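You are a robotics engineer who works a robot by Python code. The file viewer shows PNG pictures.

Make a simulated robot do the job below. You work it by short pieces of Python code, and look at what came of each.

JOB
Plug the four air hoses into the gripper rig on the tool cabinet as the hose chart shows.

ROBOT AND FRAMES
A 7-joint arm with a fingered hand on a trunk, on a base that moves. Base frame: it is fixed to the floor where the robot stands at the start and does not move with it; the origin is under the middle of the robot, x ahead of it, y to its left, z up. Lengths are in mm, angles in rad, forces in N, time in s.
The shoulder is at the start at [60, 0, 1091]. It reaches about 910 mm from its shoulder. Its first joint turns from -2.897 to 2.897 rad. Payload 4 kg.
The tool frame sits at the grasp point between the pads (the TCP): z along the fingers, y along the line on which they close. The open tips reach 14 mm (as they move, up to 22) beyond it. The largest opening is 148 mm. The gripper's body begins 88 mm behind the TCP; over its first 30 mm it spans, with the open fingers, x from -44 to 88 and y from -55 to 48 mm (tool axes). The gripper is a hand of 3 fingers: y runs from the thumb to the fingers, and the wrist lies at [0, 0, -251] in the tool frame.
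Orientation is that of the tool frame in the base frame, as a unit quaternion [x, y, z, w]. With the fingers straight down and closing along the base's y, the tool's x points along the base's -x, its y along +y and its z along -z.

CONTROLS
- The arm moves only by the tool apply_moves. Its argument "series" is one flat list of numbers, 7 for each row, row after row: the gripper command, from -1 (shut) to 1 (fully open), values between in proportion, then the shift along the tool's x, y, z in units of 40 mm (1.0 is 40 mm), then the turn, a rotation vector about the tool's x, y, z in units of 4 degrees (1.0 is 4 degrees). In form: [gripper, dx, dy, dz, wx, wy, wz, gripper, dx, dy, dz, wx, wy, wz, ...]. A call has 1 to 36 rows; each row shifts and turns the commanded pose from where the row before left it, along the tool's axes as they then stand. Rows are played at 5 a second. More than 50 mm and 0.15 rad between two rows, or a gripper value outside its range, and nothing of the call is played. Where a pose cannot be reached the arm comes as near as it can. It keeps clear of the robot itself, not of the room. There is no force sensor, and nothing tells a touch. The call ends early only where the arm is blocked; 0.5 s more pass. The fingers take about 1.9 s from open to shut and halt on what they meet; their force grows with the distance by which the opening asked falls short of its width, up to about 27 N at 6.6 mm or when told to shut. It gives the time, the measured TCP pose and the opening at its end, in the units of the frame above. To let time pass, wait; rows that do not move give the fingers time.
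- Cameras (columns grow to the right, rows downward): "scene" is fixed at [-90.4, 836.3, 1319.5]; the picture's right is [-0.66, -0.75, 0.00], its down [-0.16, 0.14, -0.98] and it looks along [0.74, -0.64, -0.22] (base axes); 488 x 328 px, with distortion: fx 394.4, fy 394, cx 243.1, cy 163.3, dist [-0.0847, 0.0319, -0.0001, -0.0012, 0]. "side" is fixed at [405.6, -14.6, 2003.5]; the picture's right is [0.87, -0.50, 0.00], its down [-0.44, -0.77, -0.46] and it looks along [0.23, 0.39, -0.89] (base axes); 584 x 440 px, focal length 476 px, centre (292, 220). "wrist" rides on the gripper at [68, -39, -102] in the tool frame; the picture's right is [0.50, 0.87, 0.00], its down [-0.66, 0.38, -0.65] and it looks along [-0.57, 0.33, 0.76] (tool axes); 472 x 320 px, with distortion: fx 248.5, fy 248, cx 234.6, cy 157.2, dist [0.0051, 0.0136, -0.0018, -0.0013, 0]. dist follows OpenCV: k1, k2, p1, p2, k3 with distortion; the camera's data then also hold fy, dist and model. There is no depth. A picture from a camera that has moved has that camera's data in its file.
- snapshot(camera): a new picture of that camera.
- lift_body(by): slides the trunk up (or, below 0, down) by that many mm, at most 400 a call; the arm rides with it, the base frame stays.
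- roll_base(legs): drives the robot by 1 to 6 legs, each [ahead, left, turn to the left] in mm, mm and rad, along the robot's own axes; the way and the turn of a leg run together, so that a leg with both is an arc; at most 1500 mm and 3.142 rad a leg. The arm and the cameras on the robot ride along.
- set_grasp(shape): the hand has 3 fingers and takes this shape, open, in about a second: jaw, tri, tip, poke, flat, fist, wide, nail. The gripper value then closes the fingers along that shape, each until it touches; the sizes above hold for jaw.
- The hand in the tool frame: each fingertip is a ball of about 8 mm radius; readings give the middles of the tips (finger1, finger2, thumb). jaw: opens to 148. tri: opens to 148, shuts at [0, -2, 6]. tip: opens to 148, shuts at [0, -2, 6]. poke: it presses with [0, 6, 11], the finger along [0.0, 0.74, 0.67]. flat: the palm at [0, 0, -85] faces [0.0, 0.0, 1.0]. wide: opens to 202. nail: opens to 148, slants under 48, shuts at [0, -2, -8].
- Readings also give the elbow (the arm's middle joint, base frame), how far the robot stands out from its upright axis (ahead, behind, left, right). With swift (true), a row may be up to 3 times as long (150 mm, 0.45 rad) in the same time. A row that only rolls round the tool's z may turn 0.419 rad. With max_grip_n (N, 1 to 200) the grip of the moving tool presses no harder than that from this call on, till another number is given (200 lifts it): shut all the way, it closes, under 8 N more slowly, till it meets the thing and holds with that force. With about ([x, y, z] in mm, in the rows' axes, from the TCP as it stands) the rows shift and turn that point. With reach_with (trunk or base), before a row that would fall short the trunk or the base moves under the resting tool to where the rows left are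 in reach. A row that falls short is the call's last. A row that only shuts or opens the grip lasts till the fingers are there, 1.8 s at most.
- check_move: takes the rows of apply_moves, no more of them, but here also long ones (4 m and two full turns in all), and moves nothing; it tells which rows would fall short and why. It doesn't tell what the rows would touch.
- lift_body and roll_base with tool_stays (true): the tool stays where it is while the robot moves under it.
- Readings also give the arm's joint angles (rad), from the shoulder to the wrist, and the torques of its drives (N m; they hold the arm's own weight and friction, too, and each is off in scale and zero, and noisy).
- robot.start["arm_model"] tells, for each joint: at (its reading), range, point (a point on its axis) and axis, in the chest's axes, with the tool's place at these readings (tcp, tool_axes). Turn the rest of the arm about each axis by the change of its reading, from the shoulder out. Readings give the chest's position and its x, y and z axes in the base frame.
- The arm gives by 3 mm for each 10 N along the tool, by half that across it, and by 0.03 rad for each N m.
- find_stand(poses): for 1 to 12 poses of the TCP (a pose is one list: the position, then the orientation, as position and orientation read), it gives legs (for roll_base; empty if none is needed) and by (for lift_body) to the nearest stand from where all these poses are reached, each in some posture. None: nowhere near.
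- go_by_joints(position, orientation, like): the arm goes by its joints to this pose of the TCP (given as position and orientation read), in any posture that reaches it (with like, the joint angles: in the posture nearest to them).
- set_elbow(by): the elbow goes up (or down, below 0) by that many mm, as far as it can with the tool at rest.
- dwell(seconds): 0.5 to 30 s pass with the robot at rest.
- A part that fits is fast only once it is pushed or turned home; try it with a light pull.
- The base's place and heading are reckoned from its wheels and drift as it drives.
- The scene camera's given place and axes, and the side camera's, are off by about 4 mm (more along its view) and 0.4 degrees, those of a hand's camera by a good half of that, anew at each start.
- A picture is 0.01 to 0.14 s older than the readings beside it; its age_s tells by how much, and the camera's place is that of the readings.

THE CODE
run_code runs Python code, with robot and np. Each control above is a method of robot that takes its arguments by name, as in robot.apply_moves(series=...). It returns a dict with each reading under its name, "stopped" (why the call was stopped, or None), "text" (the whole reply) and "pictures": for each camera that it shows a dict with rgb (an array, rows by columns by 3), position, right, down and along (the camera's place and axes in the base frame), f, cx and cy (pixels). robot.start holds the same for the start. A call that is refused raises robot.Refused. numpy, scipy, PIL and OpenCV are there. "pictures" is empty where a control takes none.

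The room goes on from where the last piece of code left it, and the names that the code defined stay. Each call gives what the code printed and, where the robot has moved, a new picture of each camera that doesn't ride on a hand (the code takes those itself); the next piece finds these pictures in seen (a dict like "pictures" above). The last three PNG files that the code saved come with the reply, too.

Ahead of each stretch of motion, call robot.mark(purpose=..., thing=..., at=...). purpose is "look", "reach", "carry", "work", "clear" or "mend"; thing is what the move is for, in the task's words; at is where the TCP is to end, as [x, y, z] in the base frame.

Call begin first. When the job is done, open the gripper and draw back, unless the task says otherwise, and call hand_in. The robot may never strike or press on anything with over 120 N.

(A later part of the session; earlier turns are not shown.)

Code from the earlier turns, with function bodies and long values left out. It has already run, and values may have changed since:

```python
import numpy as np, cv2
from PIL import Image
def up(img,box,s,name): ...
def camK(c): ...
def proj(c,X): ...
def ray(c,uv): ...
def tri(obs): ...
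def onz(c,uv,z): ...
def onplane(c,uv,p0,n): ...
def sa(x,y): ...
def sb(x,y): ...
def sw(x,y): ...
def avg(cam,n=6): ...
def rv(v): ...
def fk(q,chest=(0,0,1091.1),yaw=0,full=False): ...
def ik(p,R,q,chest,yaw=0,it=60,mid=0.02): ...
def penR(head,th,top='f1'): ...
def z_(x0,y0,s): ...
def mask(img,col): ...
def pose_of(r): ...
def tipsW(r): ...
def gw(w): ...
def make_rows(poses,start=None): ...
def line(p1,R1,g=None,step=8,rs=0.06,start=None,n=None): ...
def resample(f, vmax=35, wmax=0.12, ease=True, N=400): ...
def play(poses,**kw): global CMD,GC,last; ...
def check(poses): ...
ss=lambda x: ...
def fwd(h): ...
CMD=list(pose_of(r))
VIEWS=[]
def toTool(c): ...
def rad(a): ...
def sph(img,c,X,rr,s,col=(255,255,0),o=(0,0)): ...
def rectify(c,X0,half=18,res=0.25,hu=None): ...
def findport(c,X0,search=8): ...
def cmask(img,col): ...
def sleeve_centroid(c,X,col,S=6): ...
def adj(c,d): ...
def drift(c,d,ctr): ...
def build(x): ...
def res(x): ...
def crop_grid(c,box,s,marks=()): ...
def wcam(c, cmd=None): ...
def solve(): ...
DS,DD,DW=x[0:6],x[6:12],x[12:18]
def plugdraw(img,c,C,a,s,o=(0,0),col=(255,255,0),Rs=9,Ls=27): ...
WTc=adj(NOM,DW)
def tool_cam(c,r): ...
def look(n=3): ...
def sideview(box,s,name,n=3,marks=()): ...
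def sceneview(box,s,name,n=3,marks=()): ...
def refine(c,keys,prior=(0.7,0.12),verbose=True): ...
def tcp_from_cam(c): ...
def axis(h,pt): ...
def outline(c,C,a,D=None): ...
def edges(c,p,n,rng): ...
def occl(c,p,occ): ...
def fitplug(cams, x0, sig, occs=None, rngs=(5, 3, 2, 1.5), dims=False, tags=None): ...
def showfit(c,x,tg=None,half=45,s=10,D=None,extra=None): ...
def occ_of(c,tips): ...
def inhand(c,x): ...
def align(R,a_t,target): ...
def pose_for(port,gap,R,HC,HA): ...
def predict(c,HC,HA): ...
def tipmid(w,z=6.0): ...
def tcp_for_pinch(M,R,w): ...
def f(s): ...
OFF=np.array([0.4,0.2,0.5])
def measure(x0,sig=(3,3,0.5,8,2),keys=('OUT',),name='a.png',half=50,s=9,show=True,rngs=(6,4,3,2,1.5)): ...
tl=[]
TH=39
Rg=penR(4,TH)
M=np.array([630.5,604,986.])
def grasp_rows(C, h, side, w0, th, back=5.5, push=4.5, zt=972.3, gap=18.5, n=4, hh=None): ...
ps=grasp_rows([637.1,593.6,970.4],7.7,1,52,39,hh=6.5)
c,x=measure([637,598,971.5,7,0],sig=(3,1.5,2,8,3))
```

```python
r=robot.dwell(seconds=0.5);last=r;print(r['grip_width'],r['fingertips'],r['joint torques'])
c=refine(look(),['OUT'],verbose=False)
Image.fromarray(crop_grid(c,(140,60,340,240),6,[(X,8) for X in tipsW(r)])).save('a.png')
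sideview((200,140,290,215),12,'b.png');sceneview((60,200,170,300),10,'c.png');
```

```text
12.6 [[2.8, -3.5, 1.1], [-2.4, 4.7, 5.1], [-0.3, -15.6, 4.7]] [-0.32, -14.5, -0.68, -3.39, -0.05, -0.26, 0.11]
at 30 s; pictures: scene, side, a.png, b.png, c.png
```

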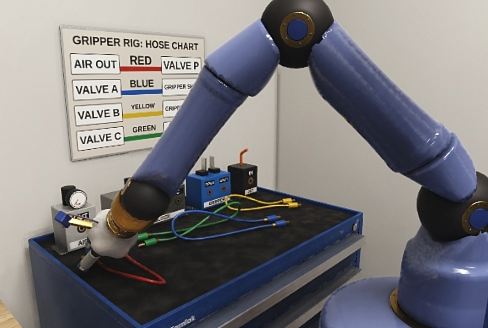

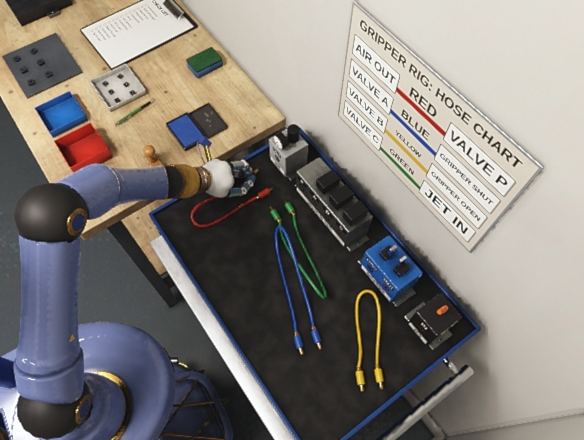

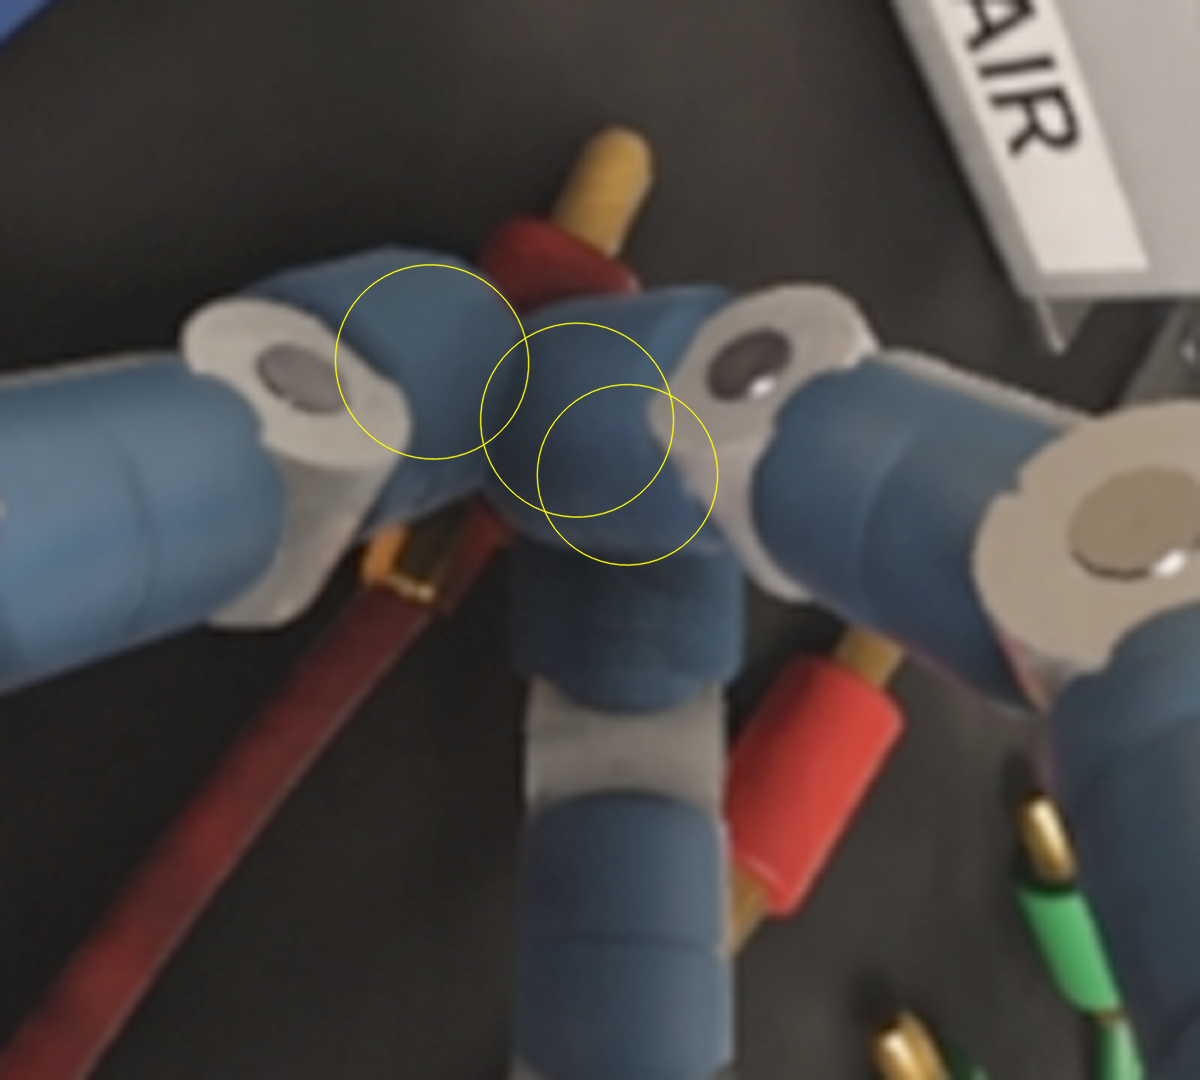

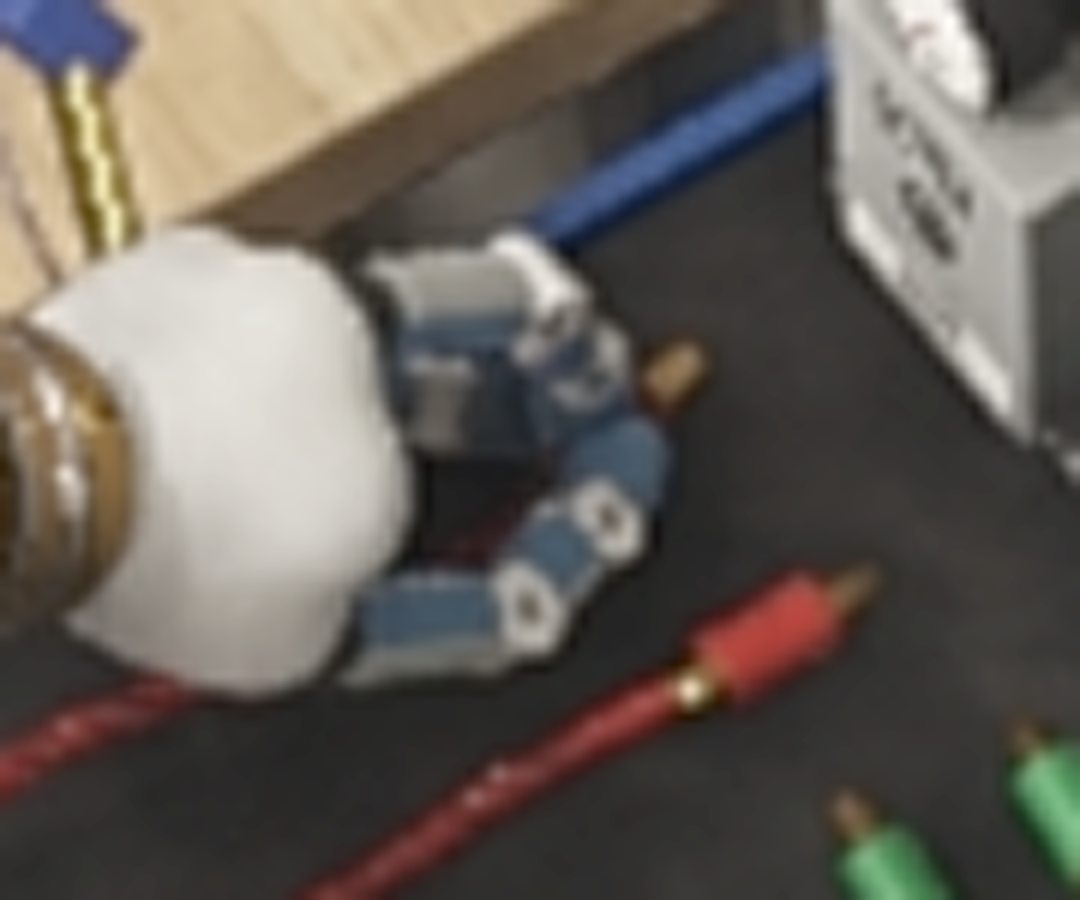

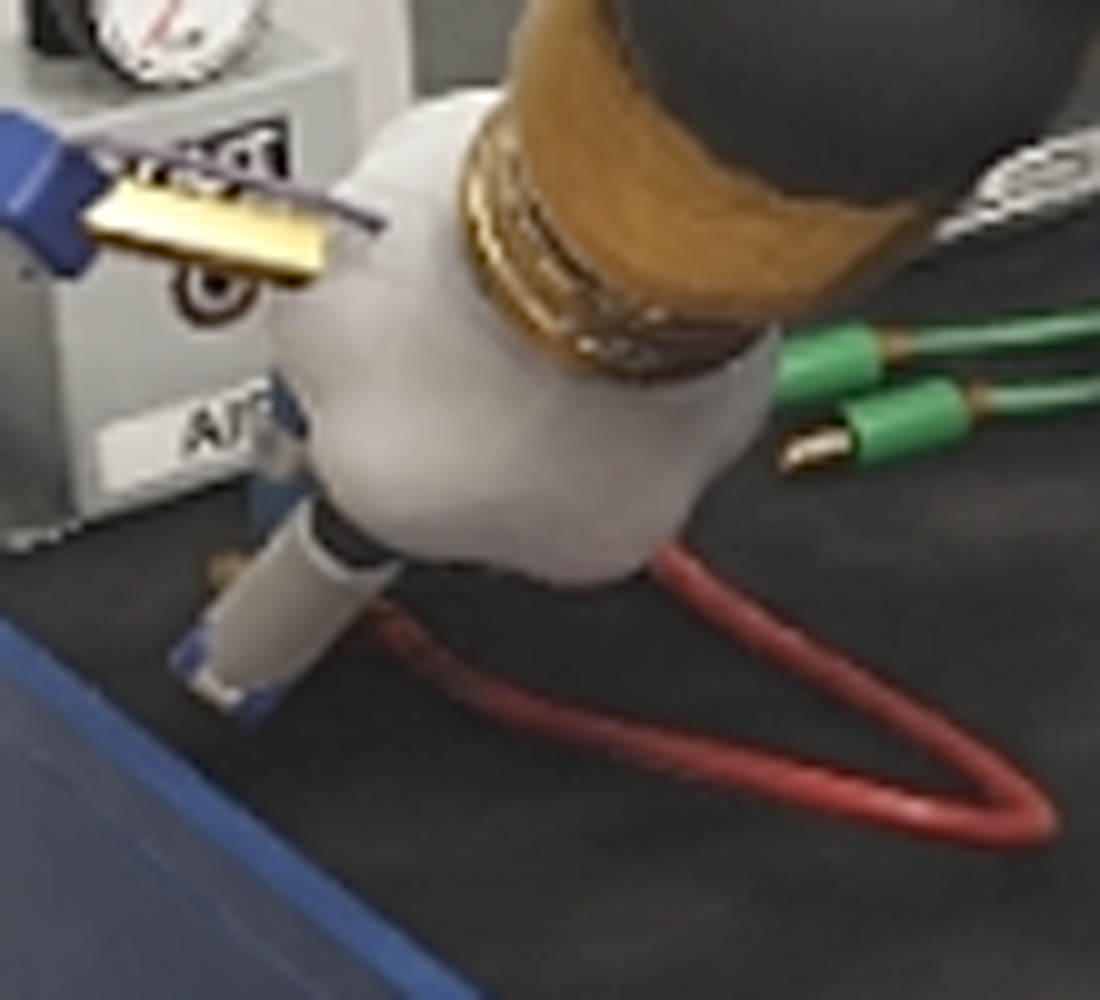

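```python
TH=38
Rg=penR(12,TH)
M=np.array([633,599,982.])
r=play([(p,R,gw(44)) for (p,R,g) in line(tcp_for_pinch(M,Rg,44)+OFF,Rg,n=4)])
def look(n=3):
    c=avg('wrist',n); c['r']=last; c=wcam(c); c['cmd']=[CMD[0].copy(),CMD[1].copy()]
    pm,Rm=c['tcp']; d=(CMD[0]-OFF-pm)/3
    if np.linalg.norm(d)<1.2: c['position']=c['position']+d
    VIEWS.append(c); return adj(c,DW)
c,x=measure([639,600,970.4,15,0],sig=(3,3,0.3,8,1),keys=('OUT','P','A'),half=70,s=7,rngs=(9,7,5,3,2,1.5))
sideview((170,140,300,235),10,'b.png');
```

```text
t 31.4 p [638.6 600.9 998.4] err [0.79 0.76 0.39] rot err deg [-0.21  0.04 -0.27] w 45.3
 tips [[25.8, 14.5, 6.0], [-26.0, 14.8, 4.6], [-0.1, -30.2, 5.7]] q [-0.827, 0.646, -0.14, 1.854, 1.127, -0.375, 0.342] tq [-0.18, -16.41, -0.37, -4.69, -0.25, -0.74, 0.1]
ports ['P'] cmd-true [-0.16 -0.44 -0.27]
prior [639.  600.  970.4  15.    0. ] plug [636.84 600.92 970.45  15.93   0.98] sd [0.21 0.14 0.28 0.34 0.47]
tips in plug axes (fwd,left,up) [[24.8, -1.9, 47.0], [-6.3, -26.0, 13.3], [-1.8, 25.7, 12.3]]
at 31 s; pictures: scene, side, a.png, b.png
```

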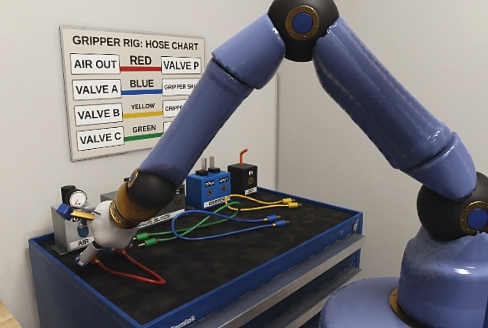

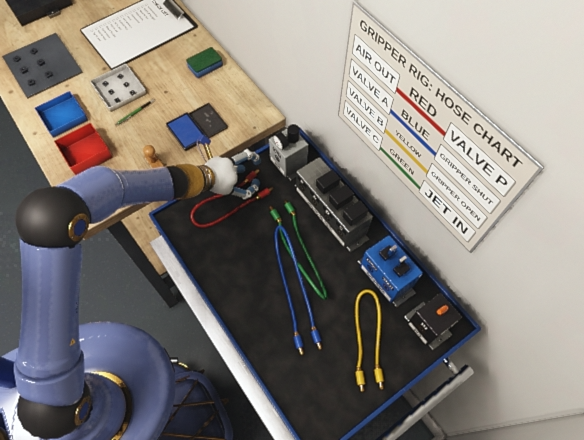

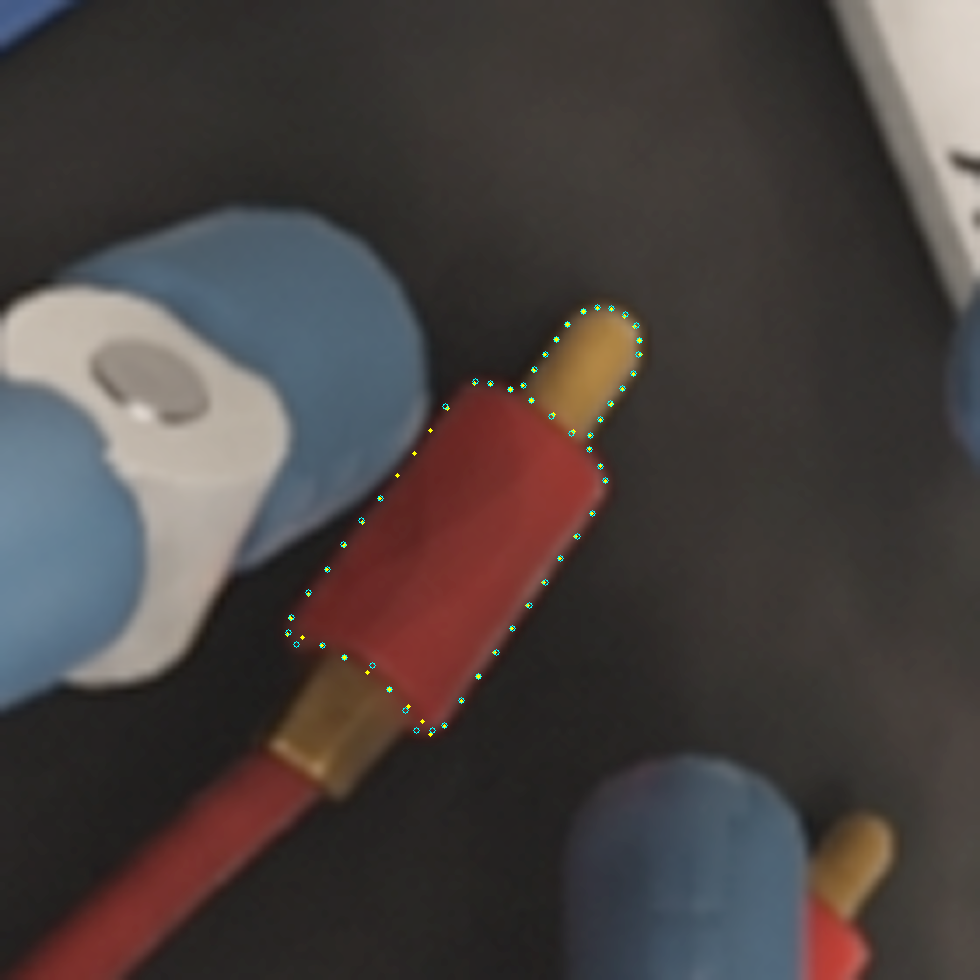

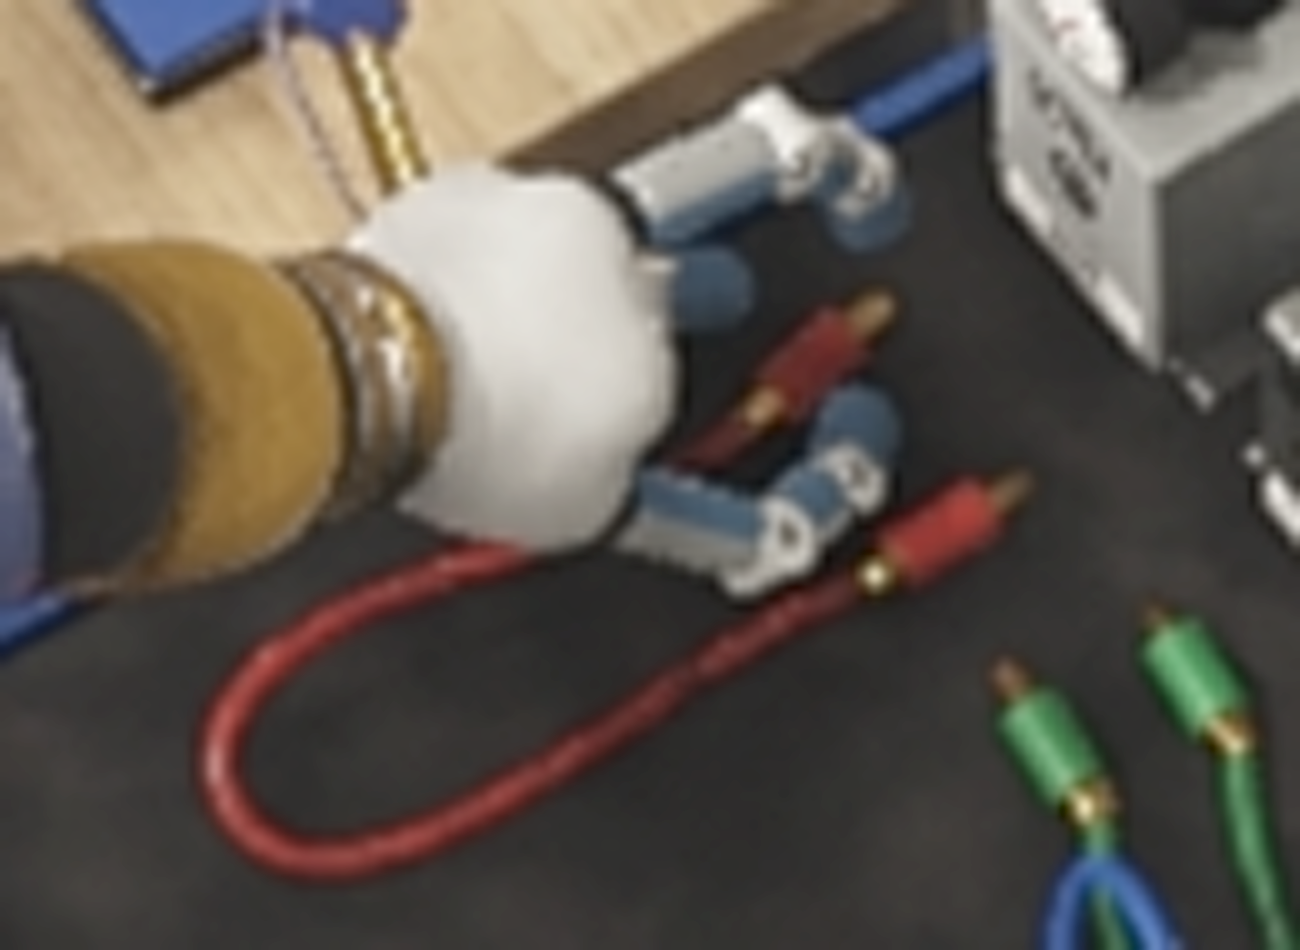

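```python
C1=x[:3].copy();h1=x[3]
Rg=penR(h1-3.5,TH)
M=C1-4.5*fwd(h1);M[2]=970.5
pG=tcp_for_pinch(M,Rg,19)+OFF
ps=[(pG+[0,0,13],Rg,gw(36)),(pG+[0,0,10],Rg,gw(29)),(pG+[0,0,6.5],Rg,gw(26)),(pG+[0,0,3],Rg,gw(26)),(pG+[0,0,0.8],Rg,gw(26)),(pG,Rg,-1),(pG,Rg,-1)]
r=play(ps,max_grip_n=5)
r=robot.dwell(seconds=0.5);last=r;print(r['grip_width'],r['fingertips'],r['joint torques'])
c,x=measure(np.r_[C1,h1,0],sig=(3,1.5,2,8,3))
HC,HA=inhand(c,x)
```

```text
t 34.0 p [634.3 599.7 980.3] err [ 0.74 -0.33 -1.29] rot err deg [-0.22  0.1  -0.18] w 12.2
 tips [[5.1, 3.9, 5.7], [-12.7, 7.8, 6.7], [-0.4, -16.3, 6.2]] q [-0.796, 0.67, -0.096, 1.876, 1.023, -0.414, 0.436] tq [-0.34, -16.06, -0.26, -4.45, -0.22, -0.75, 0.12]
12.0 [[5.1, 3.9, 5.7], [-12.5, 8.0, 5.4], [0.4, -15.0, 5.5]] [-0.1, -16.47, -0.57, -4.59, -0.17, -0.73, 0.09]
ports ['OUT'] cmd-true [0.35 0.28 0.84]
prior [636.84 600.92 970.45  15.93   0.  ] plug [637.25 600.49 969.7   14.61  -1.2 ] sd [0.89 0.58 1.04 0.72 0.78]
tips in plug axes (fwd,left,up) [[4.0, -0.9, 12.6], [-4.7, -12.9, 2.3], [-3.7, 13.5, 1.9]]
at 35 s; pictures: scene, side, a.png
```

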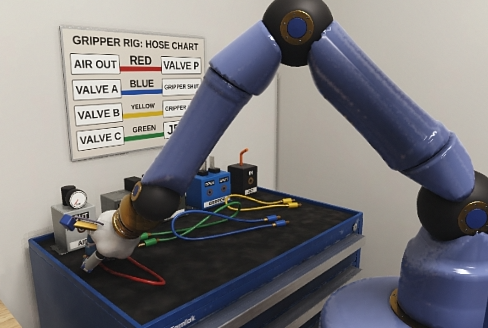

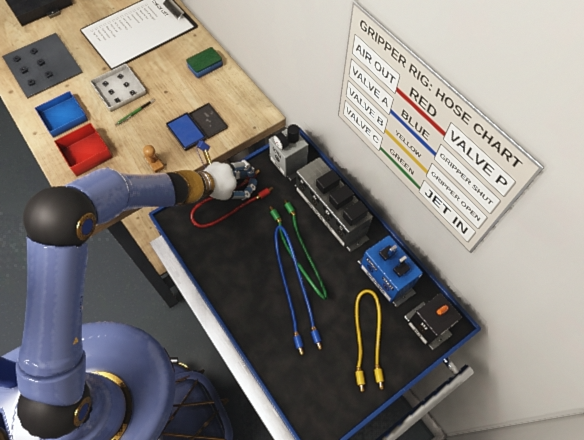

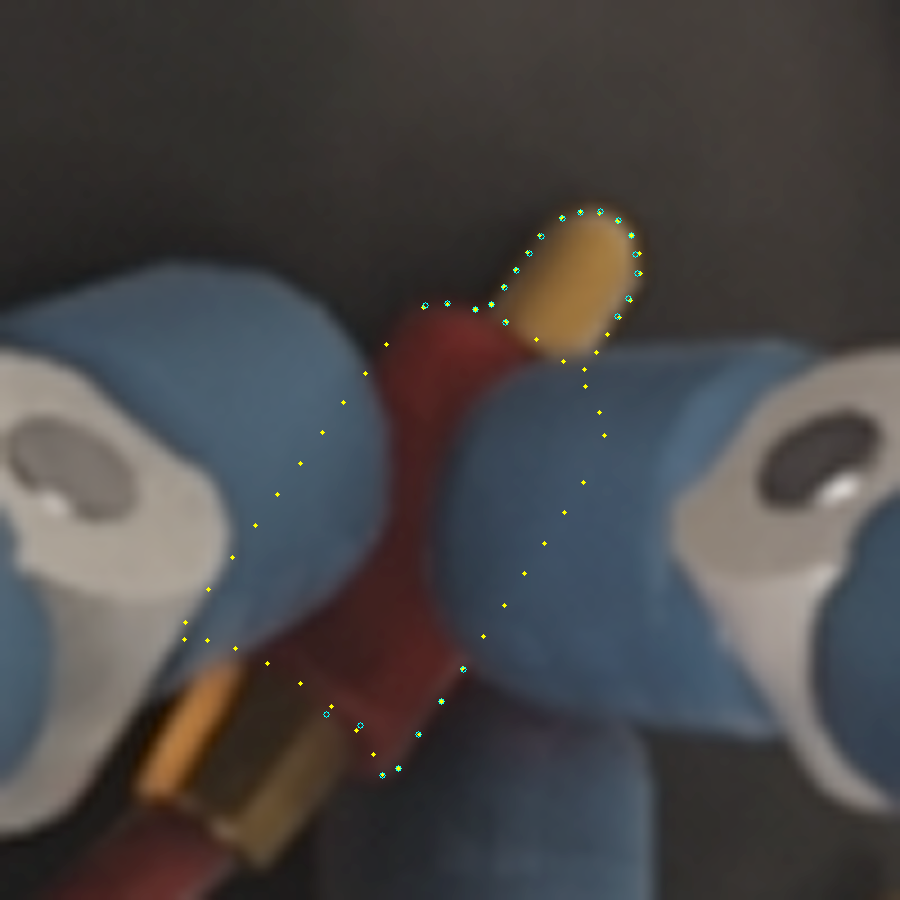

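```python
robot.mark(purpose='carry',thing='red hose plug to AIR OUT',at=[685,590,1021])
r=play(line(CMD[0]+[1,0,16],CMD[1],step=5.4))
c,x=measure(None,sig=(2,1.5,2,8,12),rngs=(9,7,5,3,2,1.5))
sideview((200,140,290,215),12,'b.png');sceneview((60,200,170,300),10,'c.png');
```

```text
t 35.7 p [634.9 599.4 997. ] err [ 0.34 -0.63 -0.59] rot err deg [-0.22  0.1  -0.18] w 11.1
 tips [[3.5, 2.4, 3.8], [-8.6, 4.6, 4.5], [0.3, -12.5, 3.5]] q [-0.817, 0.637, -0.126, 1.873, 1.089, -0.382, 0.368] tq [-0.36, -16.22, -0.62, -4.98, -0.19, -0.76, 0.1]
ports ['OUT'] cmd-true [-0.1   0.82  0.31]
prior [638.7  599.94 986.22  14.68  -1.17] plug [638.57 604.69 984.5   11.85  25.15] sd [0.86 0.45 0.92 4.32 7.33]
tips in plug axes (fwd,left,up) [[6.4, -4.8, 12.2], [-1.6, -12.9, 7.3], [-2.9, 6.4, 7.9]]
at 36 s; pictures: scene, side, a.png, b.png, c.png
```

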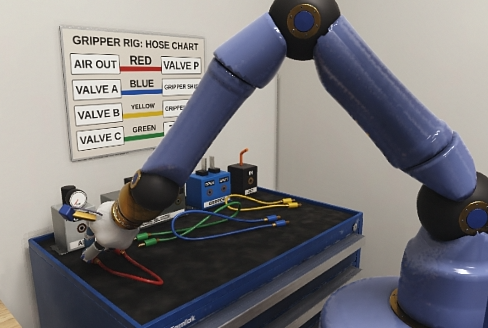

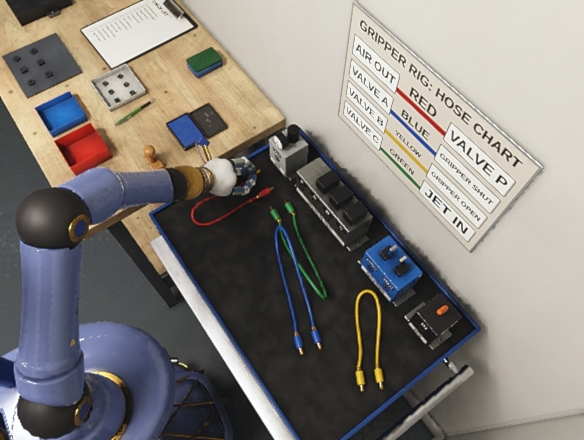

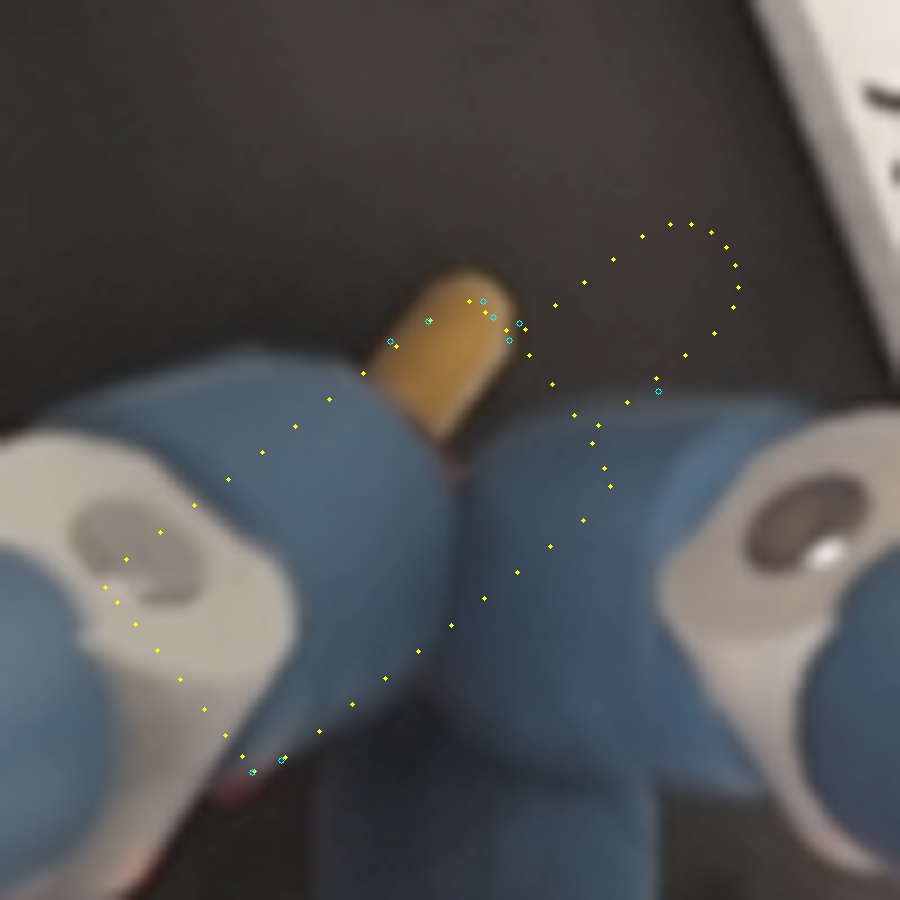

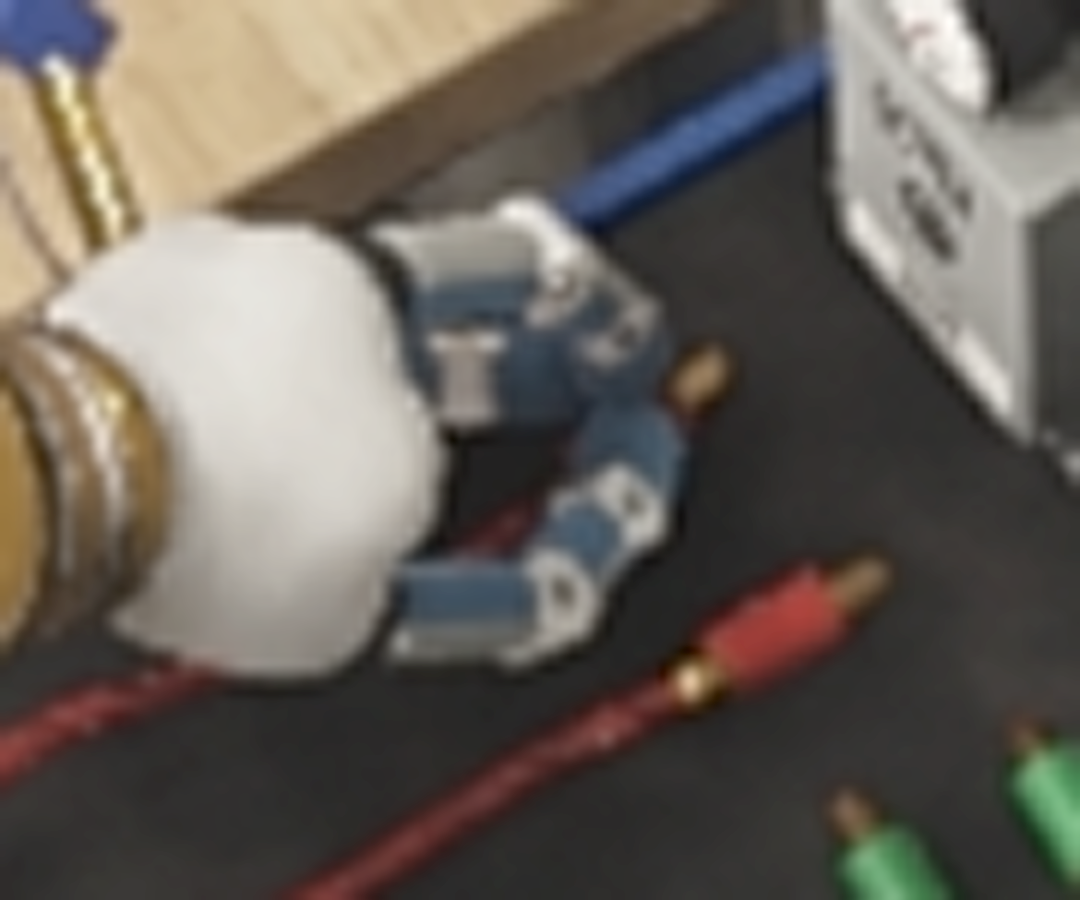

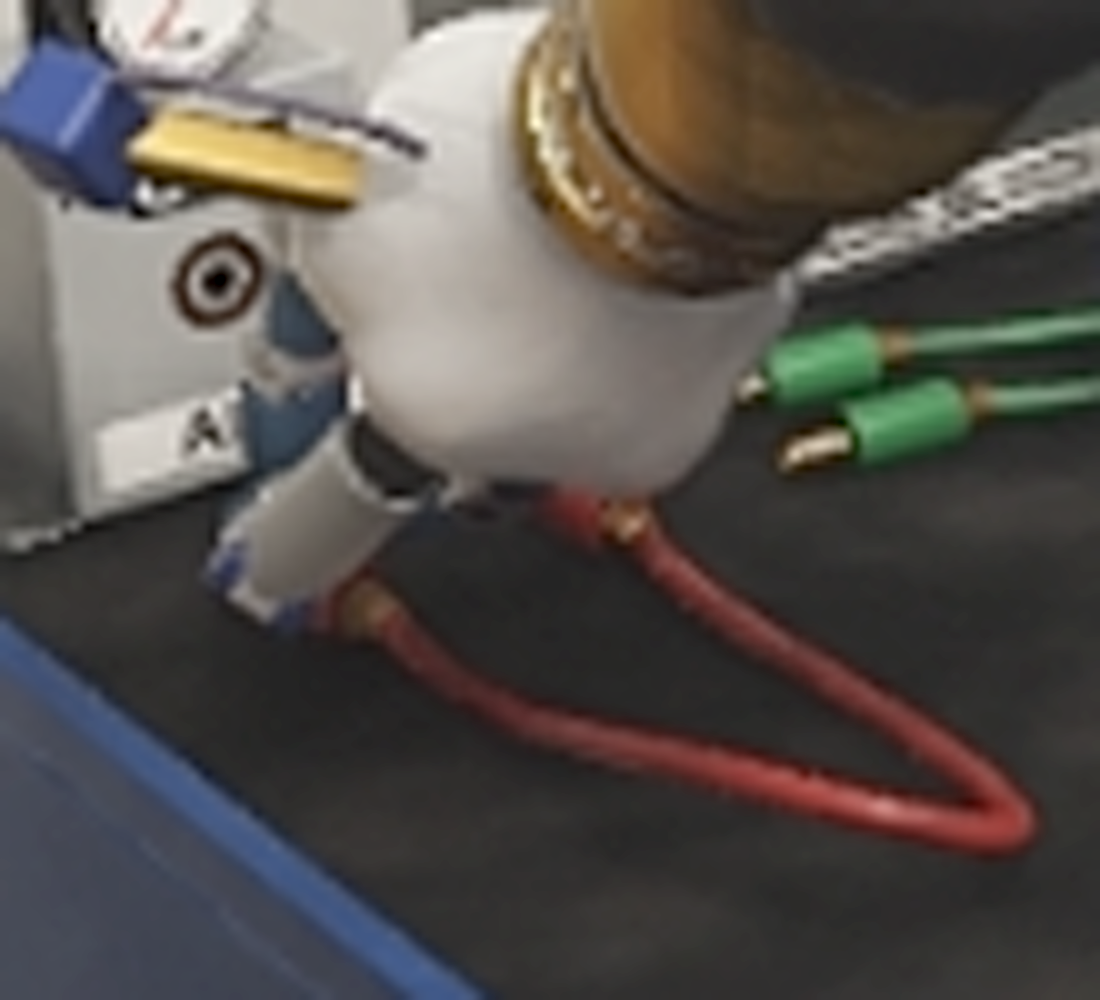

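```python
TH=36
Rg=penR(14,TH)
M=np.array([633,599.5,984.])
robot.mark(purpose='mend',thing='red hose plug',at=[634,600,981])
r=play([(p,R,gw(40)) for (p,R,g) in line(tcp_for_pinch(M,Rg,40)+OFF,Rg,n=3)])
c,x=measure([637,600.5,970.4,15,0],sig=(3,3,0.3,8,1),keys=('OUT','P','A'),half=70,s=7,rngs=(9,7,5,3,2,1.5))
```

```text
t 37.0 p [637.8 599.1 998.5] err [ 1.13 -1.42 -0.85] rot err deg [-0.07  0.3  -0.3 ] w 38.5
 tips [[23.6, 14.6, 5.7], [-24.1, 14.2, 5.9], [-0.3, -28.3, 6.1]] q [-0.773, 0.635, -0.08, 1.895, 0.951, -0.424, 0.466] tq [-0.14, -15.87, -0.07, -4.68, -0.21, -0.87, 0.1]
ports ['P'] cmd-true [0.27 1.33 0.34]
prior [637.  600.5 970.4  15.    0. ] plug [640.38 600.   970.46  13.96   0.35] sd [0.24 0.15 0.29 0.35 0.44]
tips in plug axes (fwd,left,up) [[17.2, -0.8, 47.4], [-7.5, -24.2, 14.1], [-7.4, 24.5, 13.3]]
at 37 s; pictures: scene, side, a.png
```

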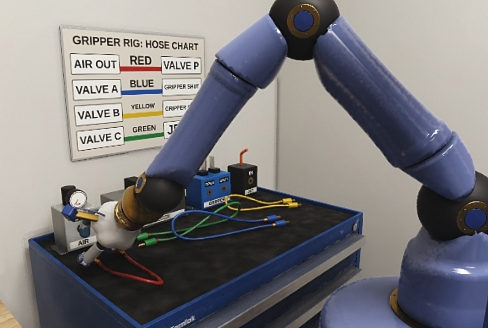

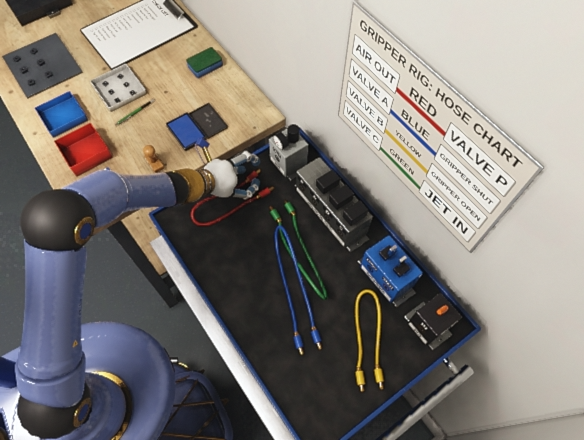

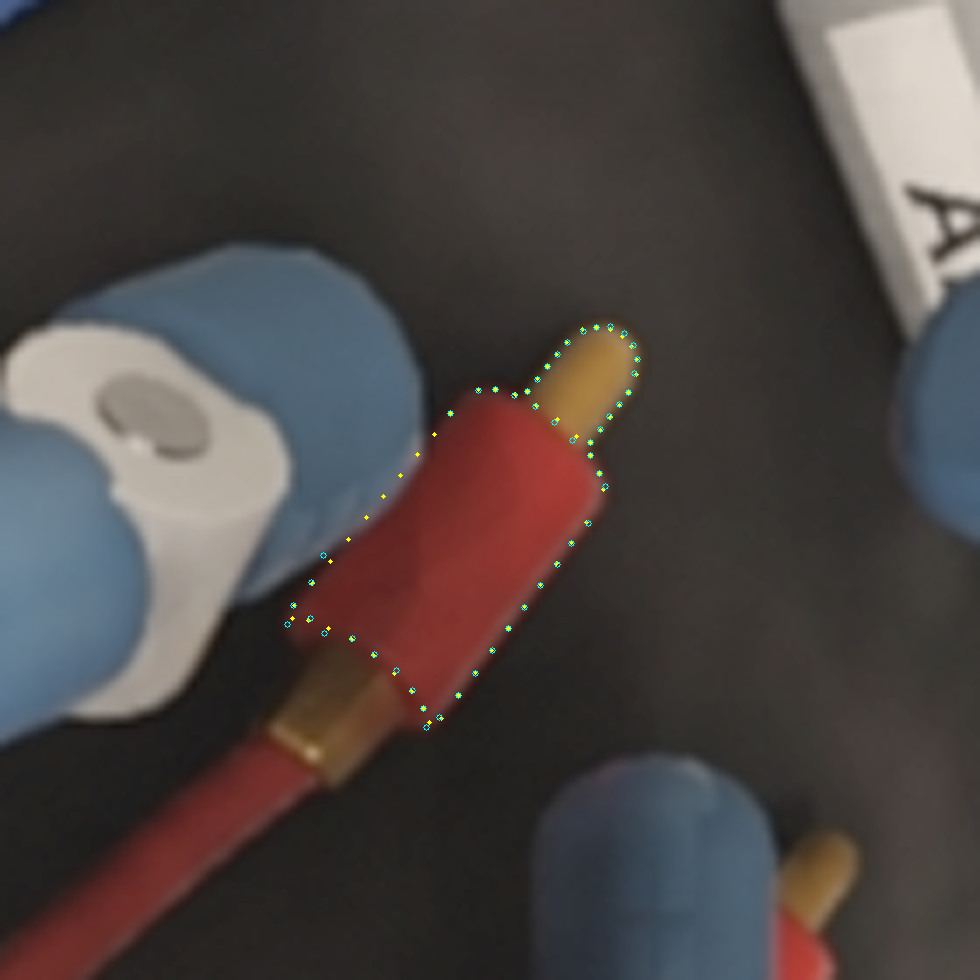

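```python
C1=x[:3].copy();h1=x[3]
Rg=penR(h1-1,TH)
M=C1-4*fwd(h1);M[2]=969.0
pG=tcp_for_pinch(M,Rg,17)+OFF+[0,0.4,0]
ps=[(pG+[0,0,14],Rg,gw(33)),(pG+[0,0,10],Rg,gw(26)),(pG+[0,0,6],Rg,gw(26)),(pG+[0,0,3],Rg,gw(26)),(pG+[0,0,1],Rg,gw(21)),(pG,Rg,gw(14)),(pG,Rg,gw(14))]
r=play(ps,max_grip_n=6)
r=robot.dwell(seconds=0.5);last=r;print(r['grip_width'],r['fingertips'],r['joint torques'])
c,x=measure(np.r_[C1,h1,0],sig=(3,1.5,2,8,3))
HC,HA=inhand(c,x)
```

```text
t 38.8 p [637.7 600.  979.3] err [ 0.8   0.37 -0.4 ] rot err deg [-0.07  0.34 -0.07] w 17.7
 tips [[10.8, 5.5, 3.9], [-13.5, 7.3, 4.6], [-0.3, -15.6, 6.4]] q [-0.763, 0.682, -0.063, 1.885, 0.925, -0.459, 0.51] tq [-0.4, -16.3, -0.41, -4.84, -0.22, -0.87, 0.12]
16.1 [[8.9, 4.5, 4.1], [-13.5, 7.3, 4.6], [0.3, -15.9, 4.8]] [0.14, -16.29, -0.15, -5.03, -0.22, -0.8, 0.14]
ports ['OUT'] cmd-true [-0.4   0.27 -0.18]
prior [640.38 600.   970.46  13.96   0.  ] plug [641.16 600.06 970.79  14.84   2.54] sd [0.9  0.55 0.98 0.7  0.71]
tips in plug axes (fwd,left,up) [[5.9, 0.6, 14.4], [-5.4, -12.7, 0.2], [-4.1, 14.2, 0.2]]
at 39 s; pictures: scene, side, a.png
```

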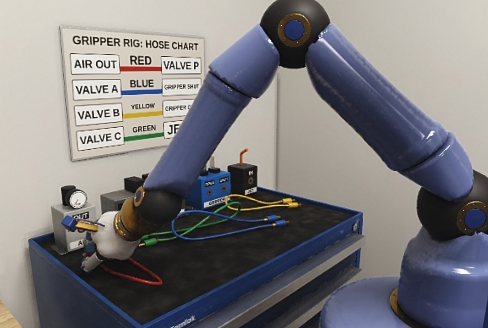

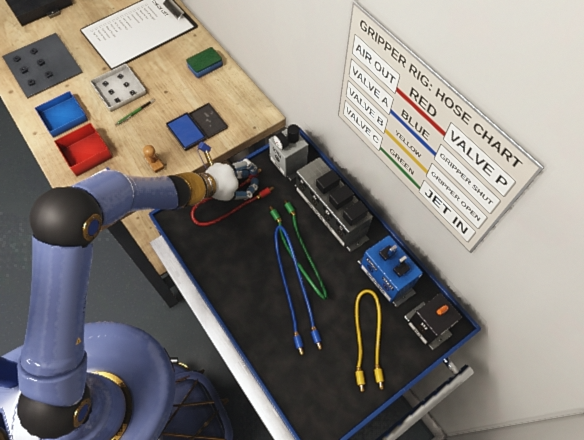

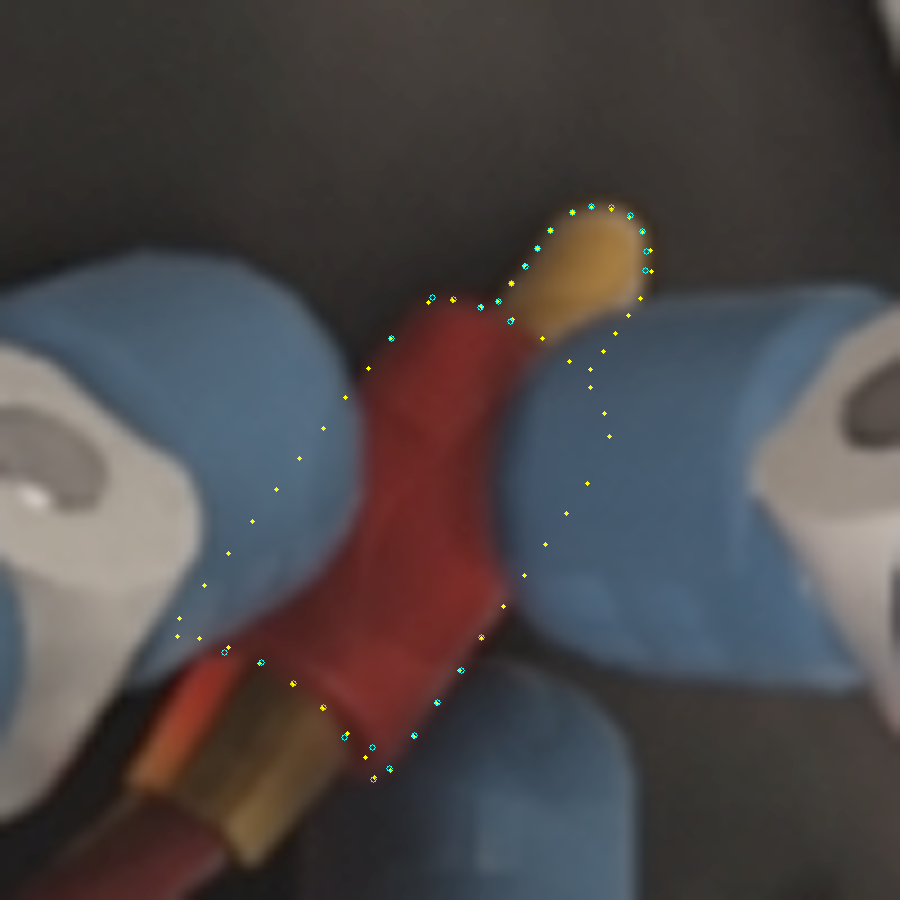

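```python
robot.mark(purpose='carry',thing='red hose plug to AIR OUT',at=[685,590,1021])
r=play(line(CMD[0]+[0,0,12],CMD[1],step=4))
c,x=measure(None,sig=(2,1.5,2,8,12),rngs=(9,7,5,3,2,1.5))
sideview((200,140,290,215),12,'b.png');sceneview((60,200,170,300),10,'c.png');
```

```text
t 40.4 p [638.1 599.7 990.2] err [ 1.2   0.07 -1.5 ] rot err deg [-0.22  0.17 -0.16] w 16.7
 tips [[9.3, 4.6, 3.4], [-13.5, 7.3, 4.6], [-0.2, -14.7, 5.5]] q [-0.775, 0.656, -0.079, 1.887, 0.962, -0.44, 0.475] tq [-0.46, -16.16, -0.43, -4.95, -0.21, -0.9, 0.1]
ports ['OUT'] cmd-true [-0.48  0.54  0.52]
prior [641.25 599.8  982.1   14.81   2.56] plug [641.3  599.92 982.67  14.3    6.19] sd [0.87 0.54 0.95 0.71 0.76]
tips in plug axes (fwd,left,up) [[6.4, 0.6, 14.2], [-5.4, -12.9, -0.1], [-3.8, 12.8, -0.4]]
at 40 s; pictures: scene, side, a.png, b.png, c.png
```

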